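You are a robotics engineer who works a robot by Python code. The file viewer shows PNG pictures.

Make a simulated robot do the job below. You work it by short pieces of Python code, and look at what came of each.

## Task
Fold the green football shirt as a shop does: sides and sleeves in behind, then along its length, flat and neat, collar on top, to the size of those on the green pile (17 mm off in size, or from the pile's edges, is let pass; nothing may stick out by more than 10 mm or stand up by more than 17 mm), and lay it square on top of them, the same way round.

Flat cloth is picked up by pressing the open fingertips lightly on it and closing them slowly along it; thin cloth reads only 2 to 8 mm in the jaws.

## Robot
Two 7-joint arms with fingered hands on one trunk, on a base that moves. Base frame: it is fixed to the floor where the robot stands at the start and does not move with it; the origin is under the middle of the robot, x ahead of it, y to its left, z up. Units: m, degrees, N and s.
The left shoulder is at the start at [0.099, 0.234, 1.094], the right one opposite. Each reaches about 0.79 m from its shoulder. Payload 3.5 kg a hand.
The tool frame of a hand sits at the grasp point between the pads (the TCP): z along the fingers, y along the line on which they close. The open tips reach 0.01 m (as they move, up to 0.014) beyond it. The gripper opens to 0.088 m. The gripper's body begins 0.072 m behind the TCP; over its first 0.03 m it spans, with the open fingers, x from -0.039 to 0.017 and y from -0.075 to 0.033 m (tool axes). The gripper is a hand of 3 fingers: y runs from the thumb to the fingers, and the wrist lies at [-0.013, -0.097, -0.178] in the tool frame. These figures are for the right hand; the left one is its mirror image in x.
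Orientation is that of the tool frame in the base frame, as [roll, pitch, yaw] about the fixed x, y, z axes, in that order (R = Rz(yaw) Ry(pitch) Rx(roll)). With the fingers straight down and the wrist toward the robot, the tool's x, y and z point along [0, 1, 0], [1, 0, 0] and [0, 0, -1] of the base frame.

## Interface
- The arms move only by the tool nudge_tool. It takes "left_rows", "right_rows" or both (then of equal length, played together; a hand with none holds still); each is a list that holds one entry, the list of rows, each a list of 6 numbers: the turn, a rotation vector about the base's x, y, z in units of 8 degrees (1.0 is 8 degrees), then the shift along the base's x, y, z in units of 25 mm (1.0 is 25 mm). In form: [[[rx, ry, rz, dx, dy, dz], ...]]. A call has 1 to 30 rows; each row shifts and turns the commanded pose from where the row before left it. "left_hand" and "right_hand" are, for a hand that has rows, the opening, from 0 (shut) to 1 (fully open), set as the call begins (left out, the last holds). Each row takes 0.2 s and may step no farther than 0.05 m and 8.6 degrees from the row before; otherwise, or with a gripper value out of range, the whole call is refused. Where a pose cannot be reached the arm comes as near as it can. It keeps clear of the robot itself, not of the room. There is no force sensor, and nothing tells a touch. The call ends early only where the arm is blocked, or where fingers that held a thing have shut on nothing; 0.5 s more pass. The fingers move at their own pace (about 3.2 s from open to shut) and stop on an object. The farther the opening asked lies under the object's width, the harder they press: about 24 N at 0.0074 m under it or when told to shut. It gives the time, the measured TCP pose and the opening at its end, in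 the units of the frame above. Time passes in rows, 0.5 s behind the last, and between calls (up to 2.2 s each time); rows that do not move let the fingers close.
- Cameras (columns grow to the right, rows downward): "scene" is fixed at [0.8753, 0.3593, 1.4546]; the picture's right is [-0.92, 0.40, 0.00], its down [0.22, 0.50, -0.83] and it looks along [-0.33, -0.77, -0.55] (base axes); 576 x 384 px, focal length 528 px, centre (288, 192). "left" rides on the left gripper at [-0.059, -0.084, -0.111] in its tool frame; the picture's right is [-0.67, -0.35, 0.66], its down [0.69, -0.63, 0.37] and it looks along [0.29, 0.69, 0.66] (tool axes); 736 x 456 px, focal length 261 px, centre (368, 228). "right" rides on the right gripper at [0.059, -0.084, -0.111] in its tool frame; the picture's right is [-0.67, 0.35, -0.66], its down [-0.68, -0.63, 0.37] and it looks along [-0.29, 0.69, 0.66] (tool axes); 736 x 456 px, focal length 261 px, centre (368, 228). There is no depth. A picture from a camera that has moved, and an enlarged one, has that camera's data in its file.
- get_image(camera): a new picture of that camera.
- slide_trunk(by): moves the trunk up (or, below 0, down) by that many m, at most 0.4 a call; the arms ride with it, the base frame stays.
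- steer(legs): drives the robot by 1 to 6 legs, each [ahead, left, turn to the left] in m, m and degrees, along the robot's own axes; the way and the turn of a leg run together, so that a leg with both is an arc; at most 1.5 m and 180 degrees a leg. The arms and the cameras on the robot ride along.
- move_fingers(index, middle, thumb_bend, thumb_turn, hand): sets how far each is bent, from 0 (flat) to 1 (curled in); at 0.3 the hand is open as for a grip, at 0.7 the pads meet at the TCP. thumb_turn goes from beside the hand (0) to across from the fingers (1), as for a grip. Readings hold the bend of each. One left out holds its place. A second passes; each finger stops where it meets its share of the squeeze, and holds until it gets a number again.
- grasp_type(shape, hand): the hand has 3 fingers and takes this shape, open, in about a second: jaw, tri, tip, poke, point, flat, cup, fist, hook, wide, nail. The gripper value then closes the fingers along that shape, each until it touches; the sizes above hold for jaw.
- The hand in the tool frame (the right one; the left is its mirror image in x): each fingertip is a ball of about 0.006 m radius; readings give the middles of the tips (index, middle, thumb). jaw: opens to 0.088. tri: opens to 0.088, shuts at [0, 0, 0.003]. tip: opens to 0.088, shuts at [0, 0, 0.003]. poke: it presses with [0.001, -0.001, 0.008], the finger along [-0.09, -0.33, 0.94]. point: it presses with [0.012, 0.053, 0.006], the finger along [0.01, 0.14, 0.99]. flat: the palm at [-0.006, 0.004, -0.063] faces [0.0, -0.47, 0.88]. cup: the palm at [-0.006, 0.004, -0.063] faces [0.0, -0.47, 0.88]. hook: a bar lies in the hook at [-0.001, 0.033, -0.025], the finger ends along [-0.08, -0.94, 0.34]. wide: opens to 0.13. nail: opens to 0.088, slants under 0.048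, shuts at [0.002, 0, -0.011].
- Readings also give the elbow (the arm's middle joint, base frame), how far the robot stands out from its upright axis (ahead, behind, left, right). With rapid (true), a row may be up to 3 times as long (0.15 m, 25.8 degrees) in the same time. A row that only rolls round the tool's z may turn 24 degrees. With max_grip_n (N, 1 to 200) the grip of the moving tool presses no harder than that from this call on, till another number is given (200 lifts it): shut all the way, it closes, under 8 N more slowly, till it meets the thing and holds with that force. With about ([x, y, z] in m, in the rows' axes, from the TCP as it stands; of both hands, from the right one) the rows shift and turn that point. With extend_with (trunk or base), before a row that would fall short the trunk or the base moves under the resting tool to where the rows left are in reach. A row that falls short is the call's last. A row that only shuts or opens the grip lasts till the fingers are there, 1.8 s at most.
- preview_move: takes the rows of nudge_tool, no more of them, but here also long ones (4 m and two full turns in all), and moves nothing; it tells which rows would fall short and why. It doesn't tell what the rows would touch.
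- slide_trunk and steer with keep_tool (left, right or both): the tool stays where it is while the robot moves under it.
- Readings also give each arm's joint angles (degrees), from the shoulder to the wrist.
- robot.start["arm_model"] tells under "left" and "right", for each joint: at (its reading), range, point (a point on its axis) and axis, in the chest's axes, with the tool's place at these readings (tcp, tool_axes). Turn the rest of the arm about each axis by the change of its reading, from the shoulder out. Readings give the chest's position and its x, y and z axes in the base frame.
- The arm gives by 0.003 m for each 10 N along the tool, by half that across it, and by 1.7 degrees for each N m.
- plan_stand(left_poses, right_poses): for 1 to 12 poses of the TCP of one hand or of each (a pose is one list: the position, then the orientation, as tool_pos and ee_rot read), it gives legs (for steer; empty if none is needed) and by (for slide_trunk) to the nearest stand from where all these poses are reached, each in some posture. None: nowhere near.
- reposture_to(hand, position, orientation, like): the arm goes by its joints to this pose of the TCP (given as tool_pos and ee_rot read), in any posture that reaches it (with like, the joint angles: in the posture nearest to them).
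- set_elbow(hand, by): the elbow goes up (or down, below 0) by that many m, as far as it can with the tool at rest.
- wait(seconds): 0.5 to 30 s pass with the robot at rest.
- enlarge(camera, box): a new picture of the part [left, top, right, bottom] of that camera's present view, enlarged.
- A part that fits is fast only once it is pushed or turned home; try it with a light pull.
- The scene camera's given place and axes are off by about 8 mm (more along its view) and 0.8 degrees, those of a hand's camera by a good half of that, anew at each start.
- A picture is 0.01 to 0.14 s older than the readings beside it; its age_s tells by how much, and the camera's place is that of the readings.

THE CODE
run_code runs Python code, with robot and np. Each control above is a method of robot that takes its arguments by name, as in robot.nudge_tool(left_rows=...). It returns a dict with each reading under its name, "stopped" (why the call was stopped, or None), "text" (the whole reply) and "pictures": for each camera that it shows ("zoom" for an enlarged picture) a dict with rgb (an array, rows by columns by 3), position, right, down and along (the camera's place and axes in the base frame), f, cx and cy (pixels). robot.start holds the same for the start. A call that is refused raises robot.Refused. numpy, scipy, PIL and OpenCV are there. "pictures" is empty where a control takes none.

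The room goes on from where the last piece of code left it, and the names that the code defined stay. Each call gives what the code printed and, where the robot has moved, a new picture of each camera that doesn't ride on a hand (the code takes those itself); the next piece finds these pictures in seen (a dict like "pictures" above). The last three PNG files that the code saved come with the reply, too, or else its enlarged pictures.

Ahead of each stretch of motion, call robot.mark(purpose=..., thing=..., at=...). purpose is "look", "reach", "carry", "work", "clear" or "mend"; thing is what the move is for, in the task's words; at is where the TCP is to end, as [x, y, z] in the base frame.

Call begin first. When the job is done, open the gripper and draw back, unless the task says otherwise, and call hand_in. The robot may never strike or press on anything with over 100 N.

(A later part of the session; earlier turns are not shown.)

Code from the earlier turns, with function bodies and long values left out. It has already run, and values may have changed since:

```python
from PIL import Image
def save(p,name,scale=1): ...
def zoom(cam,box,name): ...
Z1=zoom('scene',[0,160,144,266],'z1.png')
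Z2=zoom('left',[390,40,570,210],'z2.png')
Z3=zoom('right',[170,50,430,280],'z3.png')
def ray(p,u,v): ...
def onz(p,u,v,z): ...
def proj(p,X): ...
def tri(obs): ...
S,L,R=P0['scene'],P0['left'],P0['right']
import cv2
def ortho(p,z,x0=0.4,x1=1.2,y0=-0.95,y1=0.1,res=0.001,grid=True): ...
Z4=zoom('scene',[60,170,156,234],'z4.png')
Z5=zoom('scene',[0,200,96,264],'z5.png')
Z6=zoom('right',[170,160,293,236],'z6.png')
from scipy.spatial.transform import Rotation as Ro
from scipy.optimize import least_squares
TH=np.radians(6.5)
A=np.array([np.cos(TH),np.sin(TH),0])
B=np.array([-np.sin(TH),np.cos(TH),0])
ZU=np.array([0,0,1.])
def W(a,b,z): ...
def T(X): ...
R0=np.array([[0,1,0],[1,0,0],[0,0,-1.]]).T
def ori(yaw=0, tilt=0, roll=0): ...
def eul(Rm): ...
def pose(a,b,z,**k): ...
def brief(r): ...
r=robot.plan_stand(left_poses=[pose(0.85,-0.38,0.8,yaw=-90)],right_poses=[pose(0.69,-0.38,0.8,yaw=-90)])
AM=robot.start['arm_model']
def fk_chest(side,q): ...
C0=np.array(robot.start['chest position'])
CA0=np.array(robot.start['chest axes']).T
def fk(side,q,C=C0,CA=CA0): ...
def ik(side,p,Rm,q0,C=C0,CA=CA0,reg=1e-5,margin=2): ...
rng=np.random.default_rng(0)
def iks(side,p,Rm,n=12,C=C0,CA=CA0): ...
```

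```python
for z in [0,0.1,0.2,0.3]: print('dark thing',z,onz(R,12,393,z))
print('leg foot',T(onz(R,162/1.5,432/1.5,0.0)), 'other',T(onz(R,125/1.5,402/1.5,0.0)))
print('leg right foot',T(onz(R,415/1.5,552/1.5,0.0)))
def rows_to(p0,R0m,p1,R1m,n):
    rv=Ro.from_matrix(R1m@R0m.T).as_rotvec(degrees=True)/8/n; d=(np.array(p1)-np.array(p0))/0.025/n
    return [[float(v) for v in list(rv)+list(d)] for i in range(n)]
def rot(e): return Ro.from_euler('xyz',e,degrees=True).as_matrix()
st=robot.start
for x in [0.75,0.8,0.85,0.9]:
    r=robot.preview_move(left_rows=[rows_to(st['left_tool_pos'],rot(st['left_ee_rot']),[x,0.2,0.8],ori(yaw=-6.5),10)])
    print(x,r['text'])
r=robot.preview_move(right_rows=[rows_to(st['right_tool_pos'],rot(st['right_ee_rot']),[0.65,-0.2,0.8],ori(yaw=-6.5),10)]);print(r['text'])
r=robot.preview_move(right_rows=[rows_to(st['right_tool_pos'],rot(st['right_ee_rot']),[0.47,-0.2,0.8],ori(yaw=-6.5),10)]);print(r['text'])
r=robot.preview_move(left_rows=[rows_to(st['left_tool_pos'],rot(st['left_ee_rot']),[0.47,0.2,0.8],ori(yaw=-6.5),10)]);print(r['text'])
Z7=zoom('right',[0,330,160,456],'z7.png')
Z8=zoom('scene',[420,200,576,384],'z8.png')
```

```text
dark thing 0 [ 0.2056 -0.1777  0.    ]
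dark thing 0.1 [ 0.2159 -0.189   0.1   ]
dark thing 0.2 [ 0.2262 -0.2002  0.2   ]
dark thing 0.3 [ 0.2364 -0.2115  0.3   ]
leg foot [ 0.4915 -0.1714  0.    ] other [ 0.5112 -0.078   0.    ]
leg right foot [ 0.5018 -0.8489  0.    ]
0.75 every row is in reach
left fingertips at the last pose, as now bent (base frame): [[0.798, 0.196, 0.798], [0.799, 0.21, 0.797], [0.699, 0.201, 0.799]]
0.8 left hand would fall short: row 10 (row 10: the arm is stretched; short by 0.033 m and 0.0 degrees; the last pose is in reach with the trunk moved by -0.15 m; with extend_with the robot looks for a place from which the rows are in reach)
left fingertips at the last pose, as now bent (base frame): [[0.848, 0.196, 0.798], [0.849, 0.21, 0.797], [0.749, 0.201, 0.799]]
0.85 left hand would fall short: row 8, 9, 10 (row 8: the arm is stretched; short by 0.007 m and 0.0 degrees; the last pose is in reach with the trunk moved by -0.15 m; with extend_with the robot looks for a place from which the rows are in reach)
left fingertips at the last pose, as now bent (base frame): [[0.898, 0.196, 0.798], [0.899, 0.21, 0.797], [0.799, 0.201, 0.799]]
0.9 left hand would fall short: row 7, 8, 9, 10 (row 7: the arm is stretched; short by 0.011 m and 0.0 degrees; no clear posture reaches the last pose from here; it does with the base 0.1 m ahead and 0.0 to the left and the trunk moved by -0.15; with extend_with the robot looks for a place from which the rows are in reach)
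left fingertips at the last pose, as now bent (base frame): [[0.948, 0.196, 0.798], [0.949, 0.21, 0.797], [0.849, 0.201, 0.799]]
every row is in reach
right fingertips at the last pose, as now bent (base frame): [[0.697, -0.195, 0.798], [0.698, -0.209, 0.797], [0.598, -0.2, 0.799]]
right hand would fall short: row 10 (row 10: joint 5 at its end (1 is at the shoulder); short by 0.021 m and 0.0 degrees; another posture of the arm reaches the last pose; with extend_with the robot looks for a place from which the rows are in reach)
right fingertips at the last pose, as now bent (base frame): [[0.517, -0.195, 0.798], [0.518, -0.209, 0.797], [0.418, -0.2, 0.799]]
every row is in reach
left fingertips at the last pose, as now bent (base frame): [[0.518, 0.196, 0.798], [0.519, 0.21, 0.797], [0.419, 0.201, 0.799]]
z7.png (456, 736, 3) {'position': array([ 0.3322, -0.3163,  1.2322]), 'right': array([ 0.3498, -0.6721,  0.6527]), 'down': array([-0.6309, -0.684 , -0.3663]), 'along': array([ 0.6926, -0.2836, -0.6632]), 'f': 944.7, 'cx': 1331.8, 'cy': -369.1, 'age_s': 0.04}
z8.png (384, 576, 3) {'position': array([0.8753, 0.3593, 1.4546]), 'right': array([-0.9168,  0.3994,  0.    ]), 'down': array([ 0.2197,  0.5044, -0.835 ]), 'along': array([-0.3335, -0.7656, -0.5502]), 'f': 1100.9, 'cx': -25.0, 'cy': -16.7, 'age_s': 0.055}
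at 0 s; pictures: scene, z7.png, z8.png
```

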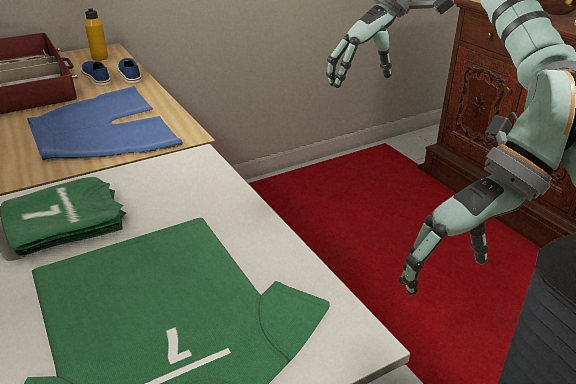

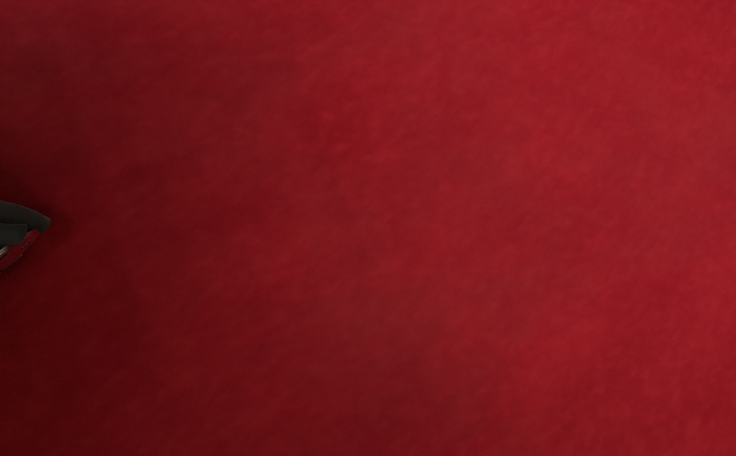

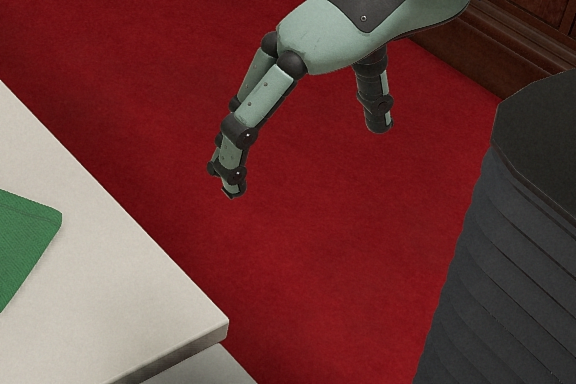

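```python
print('cabinet', T(onz(S,425,172,0)), T(onz(S,540,246,0)))
def chest_at(a,b,head):
    Rz=Ro.from_euler('z',head+6.5,degrees=True).as_matrix()
    return W(a,b,0)+Rz@(C0-np.array([0.0009,-0.0011,0])), Rz@CA0
def track(side,poses,q0,C,CA):
    q=np.array(q0,float); out=[]
    for (a,b,z,k) in poses:
        q,e=ik(side,W(a,b,z),ori(**k),q,C,CA,reg=2e-5)
        el=T(fk(side,q,C,CA)[2][3])
        print('  ',side,(a,b,z,k),round(e,4),np.round(q).astype(int).tolist(),'elbow',np.round(el,2))
    return q
C,CA=chest_at(0.2,-0.39,0)
for side,b in [('left',-0.2),('right',-0.582)]:
    ps=[(0.677,b,0.86,{}),(0.677,b,0.81,{}),(0.82,b,0.96,{}),(0.645,b,0.815,dict(tilt=30)),(0.835,b,0.81,{}),(0.66,b,0.96,{}),(0.835,b,0.815,dict(tilt=-30)),(0.835,b,0.815,dict(tilt=-45))]
    track(side,ps,[64,56,-55,110,64,-81,83],C,CA)
print('right, present branch')
track('right',ps,AM['right']['at'],C,CA)
for head,bb in [(0,-0.39),(-20,-0.3)]:
    C,CA=chest_at(0.2,bb,head); print(head,bb)
    track('left',[(0.8,-0.3,0.9,dict(yaw=-45)),(0.82,-0.38,0.81,dict(yaw=-90)),(0.82,-0.38,1.05,dict(yaw=-90))],[64,56,-55,110,64,-81,83],C,CA)
    track('right',[(0.7,-0.5,0.9,dict(yaw=-45)),(0.66,-0.38,0.81,dict(yaw=-90)),(0.66,-0.38,1.05,dict(yaw=-90))],[64,56,-55,110,64,-81,83],C,CA)
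```

```text
cabinet [-0.9223 -1.456   0.    ] [-0.928  -0.7375  0.    ]
   left (0.677, -0.2, 0.86, {}) 0.0 [65, 69, -55, 132, 74, -98, 108] elbow [0.48 0.08 1.04]
   left (0.677, -0.2, 0.81, {}) 0.0 [59, 66, -59, 129, 63, -94, 106] elbow [0.47 0.08 1.01]
   left (0.82, -0.2, 0.96, {}) 0.0 [81, 58, -50, 97, 87, -98, 84] elbow [0.54 0.02 1.07]
   left (0.645, -0.2, 0.815, {'tilt': 30}) 0.0 [41, 65, -64, 142, 13, -100, 121] elbow [0.42 0.09 0.95]
   left (0.835, -0.2, 0.81, {}) 0.0 [66, 49, -51, 90, 65, -82, 77] elbow [0.53 0.01 0.98]
   left (0.66, -0.2, 0.96, {}) 0.0 [81, 77, -53, 136, 96, -104, 111] elbow [0.48 0.09 1.11]
   left (0.835, -0.2, 0.815, {'tilt': -30}) 0.0 [81, 37, -55, 54, 101, -102, 62] elbow [ 0.58 -0.07  1.02]
   left (0.835, -0.2, 0.815, {'tilt': -45}) 0.0081 [93, 20, -62, 11, 114, -109, 44] elbow [ 0.6  -0.17  1.05]
   right (0.677, -0.582, 0.86, {}) 0.0 [64, 70, -55, 132, 74, -97, 107] elbow [ 0.48 -0.86  1.04]
   right (0.677, -0.582, 0.81, {}) 0.0 [58, 67, -58, 129, 63, -93, 106] elbow [ 0.47 -0.86  1.01]
   right (0.82, -0.582, 0.96, {}) 0.0 [81, 59, -50, 98, 87, -98, 83] elbow [ 0.54 -0.8   1.07]
   right (0.645, -0.582, 0.815, {'tilt': 30}) 0.0 [38, 65, -61, 142, 12, -98, 119] elbow [ 0.41 -0.87  0.95]
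   right (0.835, -0.582, 0.81, {}) 0.0 [65, 49, -49, 90, 64, -82, 76] elbow [ 0.53 -0.79  0.98]
   right (0.66, -0.582, 0.96, {}) 0.0 [79, 77, -51, 136, 96, -105, 110] elbow [ 0.48 -0.87  1.11]
   right (0.835, -0.582, 0.815, {'tilt': -30}) 0.0 [81, 38, -54, 54, 100, -102, 62] elbow [ 0.58 -0.71  1.02]
   right (0.835, -0.582, 0.815, {'tilt': -45}) 0.0078 [93, 21, -61, 11, 113, -109, 44] elbow [ 0.6  -0.61  1.05]
right, present branch
   right (0.677, -0.582, 0.86, {}) 0.0 [73, 73, -66, 132, -162, 91, -125] elbow [ 0.48 -0.86  1.07]
   right (0.677, -0.582, 0.81, {}) 0.0025 [110, 67, -121, 129, -162, 65, -87] elbow [ 0.52 -0.81  1.17]
   right (0.82, -0.582, 0.96, {}) 0.0 [119, 65, -106, 98, -120, 61, -130] elbow [ 0.52 -0.79  1.21]
   right (0.645, -0.582, 0.815, {'tilt': 30}) 0.0817 [-3, 39, -3, 134, -162, 46, -170] elbow [ 0.24 -0.82  0.84]
   right (0.835, -0.582, 0.81, {}) 0.0 [65, 50, -51, 90, -162, 82, -150] elbow [ 0.53 -0.79  0.98]
   right (0.66, -0.582, 0.96, {}) 0.0 [73, 74, -44, 136, -154, 111, -141] elbow [ 0.48 -0.86  1.09]
   right (0.835, -0.582, 0.815, {'tilt': -30}) 0.0008 [100, 42, -100, 55, -96, 76, -170] elbow [ 0.59 -0.71  1.1 ]
   right (0.835, -0.582, 0.815, {'tilt': -45}) 0.0393 [102, 40, -106, 52, -90, 82, -170] elbow [ 0.59 -0.69  1.11]
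0 -0.39
   left (0.8, -0.3, 0.9, {'yaw': -45}) 0.0 [74, 46, -46, 92, 92, -80, 32] elbow [ 0.55 -0.01  1.01]
   left (0.82, -0.38, 0.81, {'yaw': -90}) 0.0 [78, 19, -38, 47, 109, -90, -34] elbow [ 0.58 -0.15  0.98]
   left (0.82, -0.38, 1.05, {'yaw': -90}) 0.0 [102, 25, -37, 44, 130, -112, -12] elbow [ 0.6  -0.16  1.12]
   right (0.7, -0.5, 0.9, {'yaw': -45}) 0.0 [123, 44, -108, 113, 110, -103, 170] elbow [ 0.57 -0.69  1.22]
   right (0.66, -0.38, 0.81, {'yaw': -90}) 0.032 [140, -3, -142, 83, 162, -70, 170] elbow [ 0.52 -0.45  1.21]
   right (0.66, -0.38, 1.05, {'yaw': -90}) 0.0637 [161, 21, -130, 92, 162, -92, 170] elbow [ 0.46 -0.53  1.35]
-20 -0.3
   left (0.8, -0.3, 0.9, {'yaw': -45}) 0.0 [66, 68, -46, 109, 87, -76, 52] elbow [0.63 0.04 1.04]
   left (0.82, -0.38, 0.81, {'yaw': -90}) 0.0 [65, 41, -39, 74, 106, -80, -16] elbow [ 0.64 -0.07  0.96]
   left (0.82, -0.38, 1.05, {'yaw': -90}) 0.0 [91, 50, -41, 72, 130, -102, 4] elbow [ 0.67 -0.08  1.1 ]
   right (0.7, -0.5, 0.9, {'yaw': -45}) 0.0 [102, 34, -80, 99, 99, -119, 152] elbow [ 0.48 -0.69  1.11]
   right (0.66, -0.38, 0.81, {'yaw': -90}) 0.0 [138, -14, -136, 66, 161, -85, 170] elbow [ 0.47 -0.41  1.17]
   right (0.66, -0.38, 1.05, {'yaw': -90}) 0.029 [155, 11, -117, 75, 162, -107, 170] elbow [ 0.43 -0.49  1.31]
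at 0 s; pictures: none, as the robot has not moved
```

```python
for (aa,bb,head) in [(0.2,-0.39,0),(0.2,-0.55,0),(0.2,-0.39,-20),(0.2,-0.25,-30),(0.2,-0.15,-40),(0.2,-0.3,-40)]:
    C,CA=chest_at(aa,bb,head); print('stand',aa,bb,head)
    for side,a in [('left',0.82),('right',0.66)]:
        o=iks(side,W(a,-0.38,0.81),ori(yaw=-90),14,C,CA)
        good=[q for e,q in o if e<1e-3]
        seenk=set()
        for q in good:
            el=T(fk(side,q,C,CA)[2][3])
            key=(np.sign(q[5]),np.sign(q[6]),int(q[2]//60))
            if key in seenk: continue
            seenk.add(key)
            print('   ',side,np.round(q).astype(int).tolist(),np.round(el,2))
        if not good: print('   ',side,'none',o[0][0])
```

```text
stand 0.2 -0.39 0
    left [109, 23, -129, 47, -162, -57, -72] [ 0.6  -0.17  1.11]
    left [75, -5, 23, 47, 162, 118, 64] [ 0.55 -0.24  0.95]
    left [90, 28, -76, 48, 139, -70, -44] [ 0.59 -0.13  1.04]
    left [105, -17, 115, 48, 93, 105, 40] [ 0.55 -0.31  1.05]
    left [74, 11, -16, 47, 93, -102, -32] [ 0.57 -0.18  0.96]
    left [75, -5, 23, 47, 62, -118, -36] [ 0.55 -0.24  0.95]
    left [87, 27, -68, 48, -89, 74, 98] [ 0.59 -0.13  1.03]
    right [118, 9, -113, 76, -106, 111, -45] [ 0.58 -0.51  1.14]
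stand 0.2 -0.55 0
    left [111, 37, -145, 55, -143, -65, -91] [ 0.59 -0.26  1.14]
    left [67, 11, 22, 55, 162, 137, 45] [ 0.55 -0.31  0.93]
    left [74, 42, -50, 55, -102, 90, 82] [ 0.56 -0.19  1.  ]
    left [88, 48, -83, 56, -68, 74, 81] [ 0.57 -0.19  1.06]
    left [68, 35, -29, 55, 118, -103, -38] [ 0.55 -0.21  0.97]
    left [84, 47, -75, 56, 147, -77, -54] [ 0.57 -0.19  1.05]
    right none 0.024387772717207417
stand 0.2 -0.39 -20
    left [118, 53, -145, 82, -152, -38, -94] [ 0.66 -0.17  1.19]
    left [58, 56, -40, 82, 116, -77, -23] [ 0.63 -0.08  0.98]
    left [99, 65, -109, 83, 157, -41, -57] [ 0.66 -0.11  1.13]
    left [99, 65, -110, 83, -43, 41, 102] [ 0.66 -0.11  1.13]
    left [55, 51, -31, 82, -116, 84, 111] [ 0.62 -0.09  0.96]
    left [51, 13, 20, 81, 92, -138, -10] [ 0.58 -0.23  0.87]
    left [92, -13, 98, 83, 88, 137, 12] [ 0.57 -0.41  1.  ]
    left [85, -14, 87, 83, 27, -145, -53] [ 0.57 -0.4   0.97]
    right [105, -21, -85, 38, -162, 141, -87] [ 0.48 -0.51  1.05]
    right [102, -21, -79, 38, 125, -146, -154] [ 0.48 -0.51  1.04]
stand 0.2 -0.25 -30
    left [116, 52, -139, 81, -162, -28, -80] [ 0.69 -0.12  1.18]
    left [54, 7, 23, 81, 162, 130, 76] [ 0.59 -0.19  0.87]
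    left [119, -1, 145, 81, 84, 89, 31] [ 0.59 -0.33  1.13]
    left [104, 60, -116, 82, -40, 31, 116] [ 0.7  -0.08  1.14]
    left [55, 44, -26, 81, 100, -86, -8] [ 0.66 -0.06  0.94]
    left [61, 53, -43, 81, -113, 71, 129] [ 0.68 -0.04  0.98]
    right [109, -5, -95, 60, -145, 127, -78] [ 0.47 -0.49  1.08]
    right [101, -5, -85, 60, 121, -139, -162] [ 0.47 -0.5   1.05]
    right [137, -18, -136, 60, -71, 85, -66] [ 0.45 -0.39  1.16]
stand 0.2 -0.15 -40
    left [78, -12, 74, 79, 117, 124, 51] [ 0.55 -0.27  0.95]
    left [55, 8, 26, 78, 162, 122, 85] [ 0.6  -0.16  0.88]
    left [95, 63, -101, 79, 133, -34, -25] [ 0.73 -0.05  1.11]
    left [74, 61, -66, 79, -96, 53, 143] [ 0.72 -0.02  1.04]
    left [112, 56, -133, 79, -10, 24, 105] [ 0.71 -0.09  1.17]
    left [56, 47, -28, 78, -129, 79, 132] [ 0.7  -0.03  0.95]
    left [113, -3, 135, 79, 92, 91, 40] [ 0.57 -0.3   1.1 ]
    right [102, -4, -86, 57, -162, 127, -93] [ 0.42 -0.45  1.05]
    right [115, -5, -105, 57, 121, -108, 170] [ 0.43 -0.43  1.1 ]
    right [72, -20, -36, 56, 58, -159, 170] [ 0.38 -0.39  0.94]
stand 0.2 -0.3 -40
    left [76, -7, 85, 97, 84, 162, 2] [ 0.57 -0.4   0.94]
    left [37, 73, -27, 96, 112, -66, -14] [ 0.68 -0.04  1.  ]
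    left [32, 64, -13, 95, -117, 79, 125] [ 0.67 -0.05  0.96]
    left [44, 11, 39, 96, 145, 154, 53] [ 0.59 -0.25  0.84]
    left [111, 6, 133, 97, 81, 110, 10] [ 0.61 -0.42  1.11]
    left [88, 87, -100, 97, 138, -33, -40] [ 0.7  -0.07  1.13]
    right none 0.023377920321609038
at 0 s; pictures: none, as the robot has not moved
```

```python
import time
def segd(p1,q1,p2,q2):
    s=np.linspace(0,1,7)[:,None]
    a=p1+(q1-p1)*s; d=q2-p2
    t=np.clip((a-p2)@d/(d@d+1e-12),0,1)[:,None]
    return np.min(np.linalg.norm(a-(p2+t*d),axis=1))
def _R(ax,an):
    x,y,z=ax; K=np.array([[0,-z,y],[z,0,-x],[-y,x,0]]); return np.eye(3)+np.sin(an)*K+(1-np.cos(an))*K@K
MP={s:(np.array(AM[s]['point']),np.array(AM[s]['axis'])/np.linalg.norm(AM[s]['axis'],axis=1)[:,None],np.array(AM[s]['at']),np.array(AM[s]['tcp']),Ro.from_matrix(np.array(AM[s]['tool_axes']).T).as_matrix()) for s in AM}
def fk_chest(side,q):
    Pn,Ax,at,tcp,TA=MP[side]; Rm=np.eye(3); t=np.zeros(3); pts=np.zeros((7,3)); an=np.radians(np.asarray(q)-at)
    for i in range(7):
        p=Pn[i]; pts[i]=Rm@p+t; Ri=_R(Ax[i],an[i]); t=t+Rm@(p-Ri@p); Rm=Rm@Ri
    return Rm@tcp+t,Rm@TA,pts
def caps(side,q,C,CA):
    p,Rm,pts=fk(side,q,C,CA); sx=1 if side=='right' else -1
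    cam=p+Rm@np.array([0.059*sx,-0.084,-0.111]); w=p+Rm@np.array([-0.013*sx,-0.097,-0.178]); palm=p+Rm@np.array([-0.008*sx,-0.01,-0.07])
    return [(pts[1],pts[3],0.055),(pts[3],pts[5],0.045),(pts[5],w,0.045),(w,palm,0.04),(palm,p,0.025),(cam,cam+1e-4,0.025)]
def clear(ql,qr,C,CA):
    return min(segd(a,b,c,d)-r1-r2 for a,b,r1 in caps('left',ql,C,CA) for c,d,r2 in caps('right',qr,C,CA))
from scipy.optimize import minimize
rgs=np.array(AM['left']['range'])
def solve_mid(ac,rho,amax,qr0,rollmax=15,yawoff=10):
    n=np.array([np.cos(np.radians(rho)),np.sin(np.radians(rho))])
    def unpack(x): return x[:3],x[3:7],x[7:14],x[14:21],x[21:28],x[28:35]
    def f(x):
        (a,b,h),(rl,rr,yl,yr),ql,qr,ql2,qr2=unpack(x); C,CA=chest_at(a/100,b/100,h); out=[]
        for side,sg,qs,rol,yo in [('left',1,(ql,ql2),rl,yl),('right',-1,(qr,qr2),rr,yr)]:
            g=np.array([ac,-0.38])+sg*0.08*n
            for q,z in zip(qs,(0.81,1.03)):
                pp,RR,_=fk(side,q,C,CA)
                Rm=ori(yaw=-90+rho+yo,roll=rol)
                out+=list(1000*(pp-W(g[0],g[1],z)))+list(200*Ro.from_matrix(RR@Rm.T).as_rotvec())
                mg=np.minimum(q-rgs[:,0],rgs[:,1]-q); mg[3]-=10
                out+=list(0.3*np.maximum(0,20-mg))
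            out+=list(0.01*(qs[0]-qs[1]))
        out+=[300*max(0,0.04-clear(ql,qr,C,CA)),300*max(0,0.04-clear(ql2,qr2,C,CA)),0.02*h,0.05*rl,0.05*rr,0.1*yl,0.1*yr]
        return np.array(out)
    ql0=[70,40,-50,70,110,-85,-20]
    x0=np.array([amax*100-1,-33,-15,0,0,0,0]+ql0+qr0+ql0+qr0,float)
    lo=[10,-60,-50,-rollmax,-rollmax,-yawoff,-yawoff]+list(rgs[:,0])*4; hi=[amax*100,0,20,rollmax,rollmax,yawoff,yawoff]+list(rgs[:,1])*4
    r=least_squares(f,x0,bounds=(lo,hi),max_nfev=60)
    (a,b,h),ex,ql,qr,ql2,qr2=unpack(r.x); C,CA=chest_at(a/100,b/100,h)
    print(f'ac {ac} rho {rho} amax {amax}: cost {r.cost:.1f} base {a:.0f},{b:.0f},{h:.0f} ex',np.round(ex),'clear %.3f %.3f'%(clear(ql,qr,C,CA),clear(ql2,qr2,C,CA)))
    print('    ',*[np.round(q).astype(int).tolist() for q in (ql,ql2,qr,qr2)])
t=time.time()
for ac,rho,am in [(0.74,0,0.22),(0.66,0,0.22),(0.78,0,0.22),(0.72,20,0.22)]:
    solve_mid(ac,rho,am,[110,10,-100,80,120,-110,160])
    solve_mid(ac,rho,am,[118,9,-113,76,-106,111,-45])
print(time.time()-t)
```

```text
ac 0.74 rho 0 amax 0.22: cost 0.9 base 18,-5,-44 ex [-11.   8.  -2.   3.] clear 0.040 0.040
     [80, 37, -51, 32, 125, -76, -24] [100, 44, -51, 33, 134, -99, -3] [123, -3, -127, 58, 120, -74, 152] [143, 10, -116, 60, 137, -93, 142]
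ac 0.74 rho 0 amax 0.22: cost 0.5 base 22,-38,-9 ex [-10.  11.  -2.   2.] clear 0.040 0.040
     [74, 33, -45, 56, 124, -92, -25] [95, 40, -45, 57, 144, -112, -3] [116, 2, -105, 80, -126, 117, -39] [143, 15, -99, 81, -114, 131, -61]
ac 0.66 rho 0 amax 0.22: cost 0.9 base 10,-5,-44 ex [-12.   8.  -2.   3.] clear 0.040 0.040
     [78, 36, -43, 32, 119, -79, -22] [98, 43, -42, 33, 128, -102, -1] [123, -3, -127, 58, 120, -74, 152] [143, 10, -116, 60, 137, -93, 142]
ac 0.66 rho 0 amax 0.22: cost 0.5 base 18,-38,-3 ex [-10.  11.  -2.   2.] clear 0.040 0.040
     [75, 30, -50, 64, 123, -89, -21] [96, 37, -48, 64, 144, -108, 0] [112, 10, -100, 94, -131, 124, -29] [139, 23, -92, 95, -117, 138, -52]
ac 0.78 rho 0 amax 0.22: cost 0.9 base 22,-5,-44 ex [-11.   8.  -2.   3.] clear 0.040 0.040
     [79, 37, -48, 32, 123, -77, -23] [99, 44, -48, 33, 132, -100, -2] [123, -3, -127, 58, 119, -74, 152] [143, 10, -116, 60, 137, -93, 142]
ac 0.78 rho 0 amax 0.22: cost 0.6 base 22,-32,-17 ex [-7. 14. -1.  2.] clear 0.040 0.040
     [71, 33, -34, 54, 114, -93, -24] [92, 40, -34, 54, 133, -114, -1] [120, 0, -110, 74, -122, 106, -41] [142, 13, -101, 77, -116, 123, -65]
ac 0.72 rho 20 amax 0.22: cost 0.6 base 10,-20,-29 ex [-12.   8.  -2.   2.] clear 0.040 0.040
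     [76, 41, -49, 45, 119, -71, -13] [96, 48, -50, 46, 130, -94, 7] [122, 3, -124, 65, 111, -73, 152] [140, 16, -110, 66, 129, -93, 142]
ac 0.72 rho 20 amax 0.22: cost 0.5 base 17,-43,-3 ex [-10.  11.  -2.   2.] clear 0.040 0.040
     [74, 39, -51, 59, 123, -79, -19] [96, 46, -51, 59, 140, -100, 1] [117, 8, -107, 86, -129, 107, -45] [142, 21, -100, 87, -116, 120, -68]
59.903228759765625
at 0 s; pictures: none, as the robot has not moved
```

```python
LAST={}
def upd(r,show=True):
    LAST.update({k:v for k,v in r.items() if k not in('pictures','text')})
    if show:
        print('t',r.get('time'),'stopped',r.get('stopped'),'base',r.get('robot x, y, heading'))
        for s in ['left','right']:
            print(' ',s,'tcp(abz)',T(r[s+'_tool_pos']),r[s+'_ee_rot'],'w',r[s+'_gripper_width'],'q',r[s+'_joint angles'])
            print('     tips',r[s+'_fingertips'],'bend',r[s+'_bend'])
    return r
def leg_to(a,b,head):
    x,y,h=LAST['robot x, y, heading']; d=W(a,b,0)[:2]-np.array([x,y]); dh=head+6.5-h
    m=np.radians(h+dh/2); c,s=np.cos(m),np.sin(m); k=1/np.sinc(np.radians(dh)/2/np.pi)
    return [float(k*(c*d[0]+s*d[1])),float(k*(-s*d[0]+c*d[1])),float(dh)]
upd(robot.start,False)
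lg=leg_to(0.19,-0.385,0); print(lg)
robot.mark(purpose='reach',thing='green football shirt',at=[float(v) for v in W(0.72,-0.365,1.055)])
r=upd(robot.steer(legs=[lg]))
print(T(r['robot x, y, heading']), r['chest position'], r['stands out'])
def snap(tag,scale=1.5,cams=('left','right')):
    out={}
    for c in cams:
        p=robot.get_image(camera=c)['pictures'][c]; out[c]=p
        p['tcp']=np.array(LAST[c+'_tool_pos']) if c!='scene' else None
        p['rot']=rot(LAST[c+'_ee_rot']) if c!='scene' else None
        p['cam']=c
        save(p,f'{c}_{tag}.png',scale if c!='scene' else 2)
    return out
P1=snap('1')
```

```text
[0.21079797316473423, -0.3726597171425521, 6.5]
t 2.5 stopped None base [0.236, -0.3633, 6.0]
  left tcp(abz) [ 0.7243 -0.3755  1.0545] [-179.8, -0.1, 96.4] w 0.0877 q [97.7, 36.0, -46.8, 102.6, 110.6, -139.6, 127.0]
     tips [[-0.006, 0.0482, 0.0013], [0.0087, 0.0502, 0.0033], [0.0, -0.0498, 0.0013]] bend [0.3, 0.3, 0.3, 0.97]
  right tcp(abz) [ 0.6069 -0.7691  1.1209] [-179.8, -0.3, 96.2] w 0.0877 q [66.6, 126.8, -29.7, 120.4, -90.3, 78.1, -172.2]
     tips [[0.0049, 0.0492, 0.0014], [-0.0092, 0.0495, 0.0029], [-0.0001, -0.0506, 0.001]] bend [0.3, 0.3, 0.3, 0.97]
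[ 0.1934 -0.3877  6.    ] [0.2748, -0.3653, 1.0882] [0.6, 0.26, 0.35, 0.58]
at 2 s; pictures: scene, left_1.png, right_1.png
```

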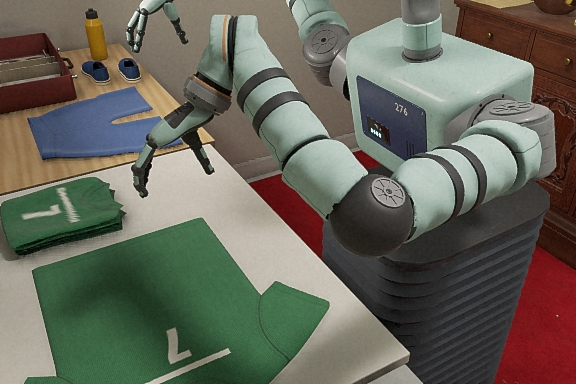

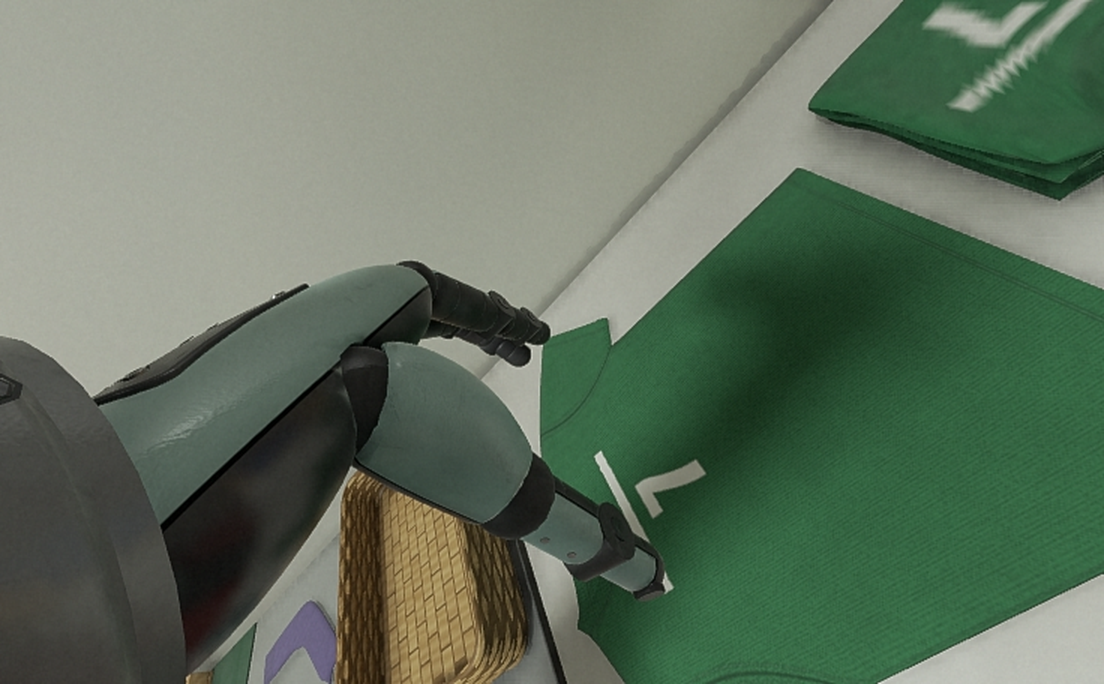

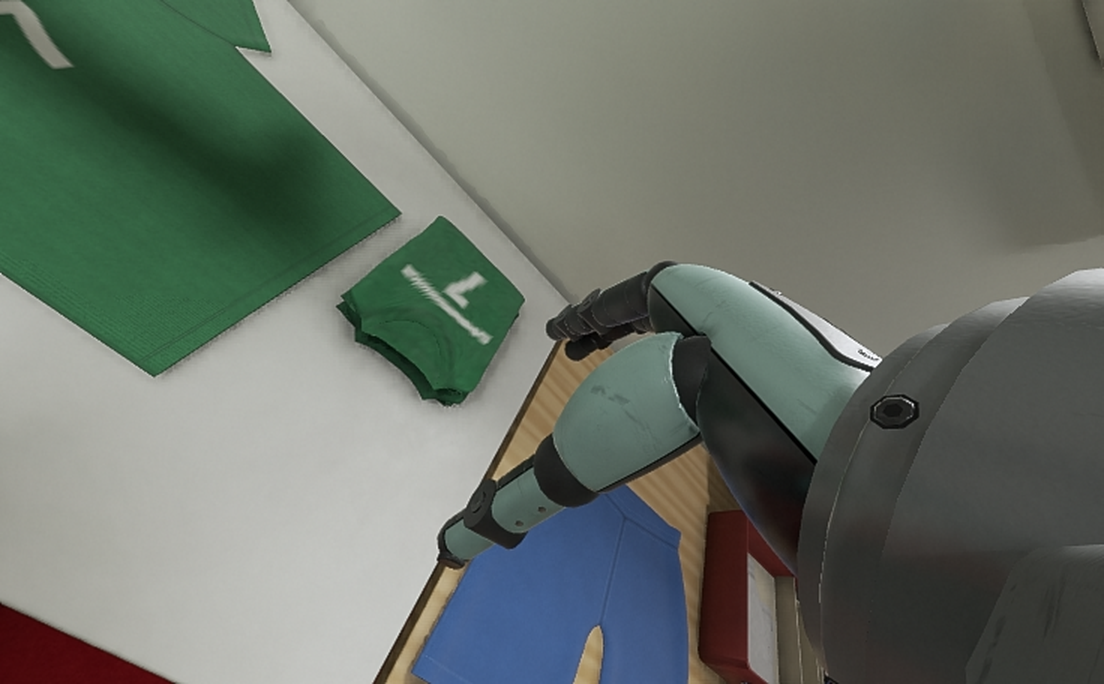

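```python
def zoom(cam,box,name,scale=1.5):
    r=robot.enlarge(camera=cam,box=box)
    p=r['pictures']['zoom']; save(p,name,scale); p['cam']=cam
    if cam!='scene': p['tcp']=np.array(LAST[cam+'_tool_pos']); p['rot']=rot(LAST[cam+'_ee_rot'])
    return p
ZR1=zoom('right',[205,130,375,280],'zr1.png')
ZL1=zoom('left',[510,0,736,140],'zl1.png')
ZS1=zoom('scene',[0,160,144,276],'zs1.png',2)
```

```text
at 2 s; pictures: zr1.png, zl1.png, zs1.png
```

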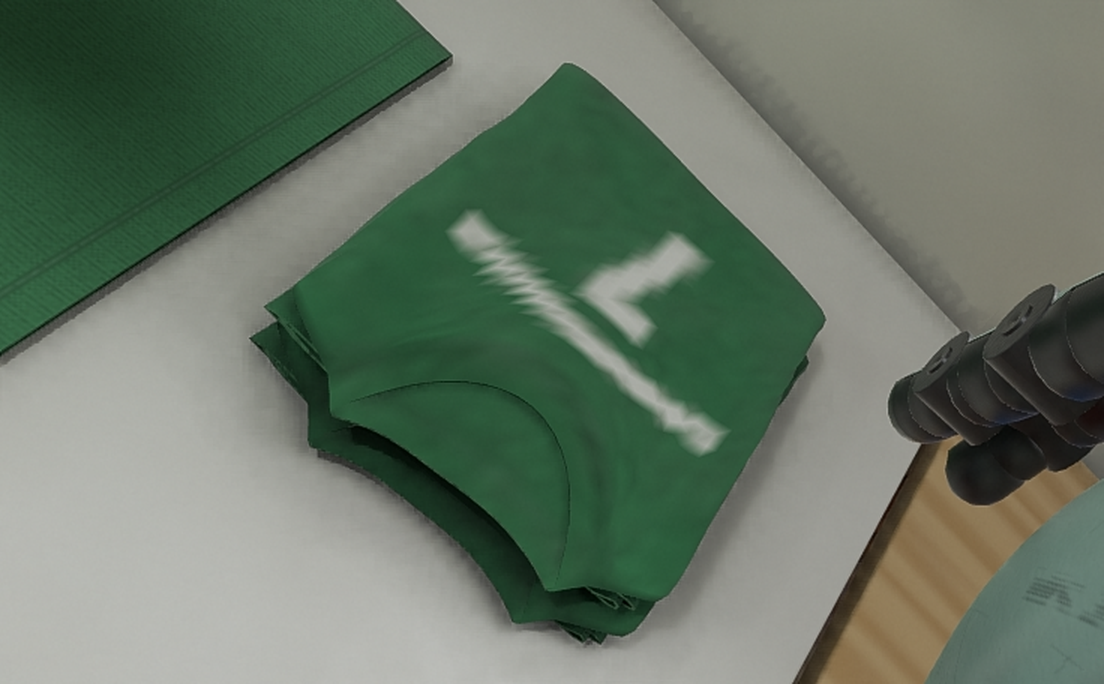

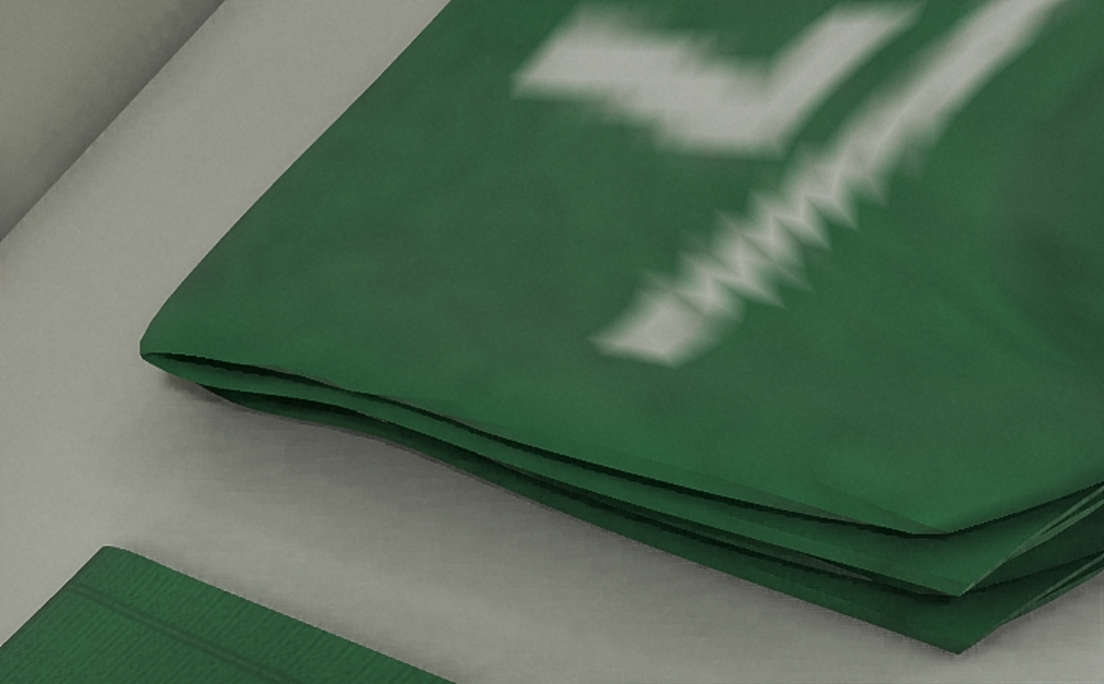

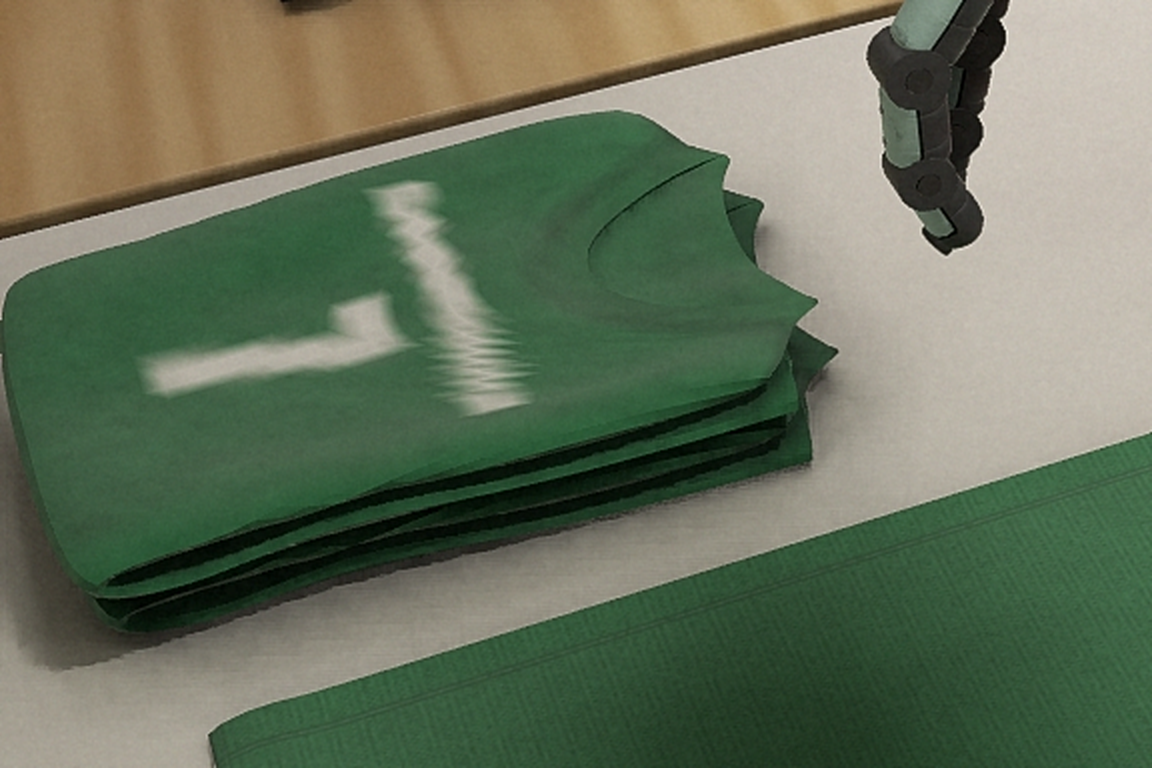

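```python
for p,c in [(S,'scene'),(L,'left'),(R,'right'),(Z1,'scene'),(Z2,'left'),(Z3,'right'),(Z4,'scene'),(Z5,'scene'),(Z6,'right')]: p['cam']=c
L1,R1=P1['left'],P1['right']
def o(p,u,v,s=1,sig=1.0): return (p,u/s,v/s,sig)
OBS={
'hem_far':[o(ZR1,452,57,1.5,1.5),o(ZL1,106,548,1.5,2),o(ZS1,209,735,2,2),o(Z3,545,260)],
'hem_near':[o(S,201.5,217.5),o(Z3,483,428),o(R1,155,376,1.5,.7)],
'p_collarL':[o(ZR1,331,416,1.5,2),o(ZS1,817,300,2,1.5)],
'p_collarR':[o(ZR1,545,590,1.5,2),o(ZS1,728,156,2,1.5)],
'p_lowcollarL':[o(ZR1,310,446,1.5,2),o(ZS1,838,350,2,1.5)],
'p_lowcollarR':[o(ZR1,513,622,1.5,2),o(ZS1,763,203,2,1.5)],
'p_hemL':[o(ZR1,264,306,1.5,1.5),o(ZL1,961,595,1.5,1.5),o(ZS1,797,411,2,1.5)],
'p_lowhemL':[o(ZR1,249,338,1.5,1.5),o(ZL1,959,653,1.5,1.5),o(ZS1,811,460,2,1.5)],
'p_shoulderL':[o(ZR1,298,285,1.5,4),o(ZL1,941,532,1.5,4),o(ZS1,768,380,2,4)],
'p_farL':[o(ZL1,143,352,1.5,4),o(ZS1,97,590,2,4),o(ZR1,566,64,1.5,5)],
'p_farR':[o(ZR1,825,321,1.5,5),o(ZS1,14,285,2,8)],
'p_shoulderR':[o(ZR1,664,599,1.5,5),o(ZS1,630,111,2,8)],
'p_barLf':[o(ZR1,472,210,1.5,3),o(ZL1,592,343,1.5,3),o(ZS1,464,415,2,3)],
'p_barLn':[o(ZR1,446,232,1.5,3),o(ZL1,673,366,1.5,3),o(ZS1,528,402,2,3)],
'p_barRn':[o(ZR1,704,455,1.5,3),o(ZS1,432,182,2,3)],
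'p_7foot':[o(ZR1,677,232,1.5,3),o(ZL1,514,92,1.5,3),o(ZS1,155,395,2,3)],
'7foot_far':[o(R1,73,66,1.5,.7),o(L1,697,460,1.5,.7),o(Z2,487,104),o(Z3,365,191),o(S,332,660,2,.7)],
'7foot_near':[o(R1,52,68,1.5,.7),o(L1,706,474,1.5,.7),o(Z2,507,107),o(Z3,360,196),o(S,352,656,2,.7)],
'tab_NL':[o(S,409,353.5),o(L,938,491,1.5),o(R,63,211,1.5)],
'tab_NR':[o(S,210,143.5),o(R,651,581,1.5)],
'tab_FL':[o(L,547,205,1.5),o(R,424,53,1.5)],
'nsl_low':[o(S,276,281),o(L,1049,138,1.5),o(Z6,1023,560,2,2)],
'nsl_tip':[o(S,329.5,304.5),o(L,1043,274,1.5),o(Z6,182,408,2,2)],
'n_armpit':[o(S,261,295),o(L,970,150,1.5),o(Z6,1050,358,2,2)],
'collar_n':[o(Z2,331,388),o(Z3,183,78),o(L1,578,630,1.5)],
'collar_f':[o(Z2,228,324),o(Z3,249,43)],
'fsl_low':[o(Z2,288,55,1,2),o(Z3,436,127,1,1.5),o(R1,271,52,1.5),o(L1,607,318,1.5)],
'f_armpit':[o(Z2,303,79,1,1.5),o(Z3,418,130,1,1.5),o(R1,235,46,1.5),o(L1,611,347,1.5)],
}
CAL={c:np.zeros(6) for c in ['scene','left','right']}
def corr(p,cal=None):
    x=(cal or CAL)[p['cam']]; M=np.array([p['right'],p['down'],p['along']],float).T
    U,_,Vt=np.linalg.svd(M); M=U@Vt
    q=dict(p); q['position']=np.array(p['position'])+M@x[:3]/1000
    M2=M@Ro.from_rotvec(x[3:],degrees=True).as_matrix(); q['right'],q['down'],q['along']=M2.T
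    return q
FIX=[]  # (picture,u,v,sig,known point)
def bundle():
    names=list(OBS); X0=np.array([tri([(p,u,v) for p,u,v,s in OBS[n]])[0] for n in names])
    pics={id(p):p for n in names for p,_,_,_ in OBS[n]}; pics.update({id(f[0]):f[0] for f in FIX})
    def f(x):
        cal={c:x[6*i:6*i+6] for i,c in enumerate(CAL)}; X=x[18:].reshape(-1,3)/1000; out=[]
        cp={k:corr(p,cal) for k,p in pics.items()}
        for n,Xi in zip(names,X):
            for p,u,v,s in OBS[n]:
                d=np.linalg.norm(Xi-p['position']); sg=np.hypot(s,(0 if p['cam']=='scene' else 0.0012)*p['f']/d)
                out+=list((proj(cp[id(p)],Xi)-[u,v])/sg)
        for p,u,v,s,K in FIX: out+=list((proj(cp[id(p)],K)-[u,v])/s)
        out+=list(cal['scene']/[6,6,10,.6,.6,.6])+list(cal['left']/[3.5,3.5,5,.35,.35,.35])+list(cal['right']/[3.5,3.5,5,.35,.35,.35])
        zt=[X[names.index(n)][2] for n in ['tab_NL','tab_NR','tab_FL']]; out+=list((np.array(zt)-np.mean(zt))/0.001)
        return np.array(out)
    r=least_squares(f,np.concatenate([np.zeros(18),X0.ravel()*1000]),loss='soft_l1')
    for i,c in enumerate(CAL): CAL[c]=r.x[6*i:6*i+6]; print(c,np.round(CAL[c],2))
    print('rms',np.sqrt(np.mean(r.fun**2)))
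    X=r.x[18:].reshape(-1,3)/1000
    for n,Xi in zip(names,X): print(f'{n:14s}',T(Xi),[np.round(proj(corr(p),Xi)-[u,v],1).tolist() for p,u,v,s in OBS[n]])
    return dict(zip(names,X))
PT=bundle()
```

```text
scene [ 1.54  2.78  7.02  0.17  0.13 -0.3 ]
left [-1.19  0.61  9.32  0.3  -0.18  0.05]
right [ 3.21  1.2  -3.48  0.11  0.19  0.05]
rms 0.3617312855419886
hem_far        [ 0.9457 -0.6045  0.7991] [[0.3, 0.7], [-0.2, 0.4], [0.4, 0.2], [0.5, -0.6]]
hem_near       [ 0.6142 -0.6031  0.801 ] [[0.5, 0.3], [0.5, -0.2], [0.1, 0.0]]
p_collarL      [ 0.7505 -0.6873  0.8283] [[0.8, -0.4], [0.3, 0.1]]
p_collarR      [ 0.753  -0.7852  0.8281] [[1.2, -0.5], [0.4, 0.2]]
p_lowcollarL   [ 0.7471 -0.6887  0.8072] [[-0.1, 0.0], [-0.0, -0.0]]
p_lowcollarR   [ 0.7452 -0.7865  0.8065] [[-0.2, 0.1], [-0.1, -0.0]]
p_hemL         [ 0.7699 -0.644   0.8207] [[0.0, 0.9], [-0.5, 0.6], [-0.1, -0.5]]
p_lowhemL      [ 0.7685 -0.646   0.8002] [[0.4, -0.0], [0.1, 0.6], [-0.1, -0.2]]
p_shoulderL    [ 0.7769 -0.6466  0.8331] [[-2.4, 0.8], [0.0, -0.2], [-2.0, -0.5]]
p_farL         [ 0.9621 -0.6422  0.8314] [[-0.1, 1.6], [-1.0, -1.7], [-0.2, 1.2]]
p_farR         [ 0.9658 -0.8125  0.8323] [[-0.3, 0.1], [-0.5, -0.4]]
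p_shoulderR    [ 0.7781 -0.8228  0.8351] [[-1.8, 0.7], [-4.5, -2.4]]
p_barLf        [ 0.8579 -0.666   0.8367] [[2.9, -0.7], [0.0, 0.5], [1.2, 0.3]]
p_barLn        [ 0.8405 -0.6655  0.8354] [[1.2, -0.5], [0.0, 0.2], [0.6, 0.2]]
p_barRn        [ 0.8428 -0.8007  0.8383] [[-1.9, 0.7], [-1.1, -0.7]]
p_7foot        [ 0.9354 -0.7298  0.8308] [[-1.3, 1.2], [-1.1, -1.8], [0.7, 0.8]]
7foot_far      [ 0.7806 -0.3438  0.8021] [[-0.1, 0.2], [-0.1, -0.2], [0.2, -1.2], [1.0, -0.5], [0.5, 1.0]]
7foot_near     [ 0.7658 -0.3428  0.8021] [[0.1, -0.2], [0.1, 0.3], [0.2, 0.4], [-0.4, 0.2], [-0.5, -0.2]]
tab_NL         [ 0.4722 -0.1195  0.799 ] [[0.0, -0.1], [0.1, -0.3], [-0.2, -0.2]]
tab_NR         [ 0.4706 -0.9042  0.7993] [[-0.6, -0.2], [-0.8, 0.3]]
tab_FL         [ 1.083  -0.1228  0.7992] [[0.1, 0.3], [0.2, -0.0]]
nsl_low        [ 0.5761 -0.3564  0.8042] [[-0.8, 0.5], [0.6, -0.2], [-1.7, -1.7]]
nsl_tip        [ 0.5204 -0.2673  0.8003] [[-0.2, -1.1], [-0.4, 0.5], [-0.1, 1.1]]
n_armpit       [ 0.6117 -0.341   0.8009] [[0.4, 0.3], [0.1, 0.0], [1.4, -0.3]]
collar_n       [ 0.7256 -0.1541  0.8009] [[0.2, 0.1], [0.0, -0.1], [-0.1, -0.1]]
collar_f       [ 0.8321 -0.1544  0.8021] [[-0.2, -0.3], [-0.2, 0.2]]
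fsl_low        [ 0.9823 -0.3576  0.803 ] [[-0.9, -0.3], [0.3, 0.2], [-0.2, 0.3], [-0.0, 0.1]]
f_armpit       [ 0.9476 -0.3414  0.8005] [[0.0, 0.2], [-0.4, -0.1], [-0.3, -0.1], [0.4, -1.1]]
at 2 s; pictures: none, as the robot has not moved
```

```python
def orthoT(p,z,a0=0.45,a1=1.1,b0=-0.92,b1=-0.1,res=0.001,st=0.05,marks=()):
    p=corr(p)
    as_=a1-res*(np.arange(int(round((a1-a0)/res)))+.5); bs=b1-res*(np.arange(int(round((b1-b0)/res)))+.5)
    Aa,Bb=np.meshgrid(as_,bs,indexing='ij')
    Wd=Aa[...,None]*A+Bb[...,None]*B+z*ZU
    uv=proj(p,Wd).astype(np.float32); front=((Wd-p['position'])@p['along'])>0
    im=cv2.remap(p['rgb'].astype(np.uint8),uv[...,0]-0.5,uv[...,1]-0.5,cv2.INTER_CUBIC); im[~front]=0
    if st:
        ov=im.copy(); tx=[]
        for a in np.arange(np.ceil(a0/st)*st,a1,st):
            r=int(round((a1-a)/res)); cv2.line(ov,(0,r),(im.shape[1],r),(255,255,0),1); tx.append((f'{a:.2f}',(2,r-2)))
        for b in np.arange(np.ceil(b0/st)*st,b1,st):
            c=int(round((b1-b)/res)); cv2.line(ov,(c,0),(c,im.shape[0]),(255,255,0),1); tx.append((f'{-b:.2f}',(c+2,12)))
        im=cv2.addWeighted(im,0.75,ov,0.25,0)
        for t,xy in tx: cv2.putText(im,t,xy,0,0.38,(255,0,255),1)
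    for a,b in marks: cv2.circle(im,(int(round((b1-b)/res)),int(round((a1-a)/res))),3,(255,0,0),-1)
    return im
k=dict(a0=0.72,a1=1.0,b0=-0.86,b1=-0.61,res=0.0005,st=0.02)
Image.fromarray(np.hstack([orthoT(ZR1,0.831,**k),orthoT(ZS1,0.831,**k),orthoT(ZL1,0.831,**k)])).save('pile.png')
Image.fromarray(np.hstack([orthoT(L,0.802,b0=-0.45),orthoT(R,0.802,b0=-0.65),orthoT(S,0.802,b0=-0.65)])).save('sh.png')
```

```text
at 2 s; pictures: pile.png, sh.png
```

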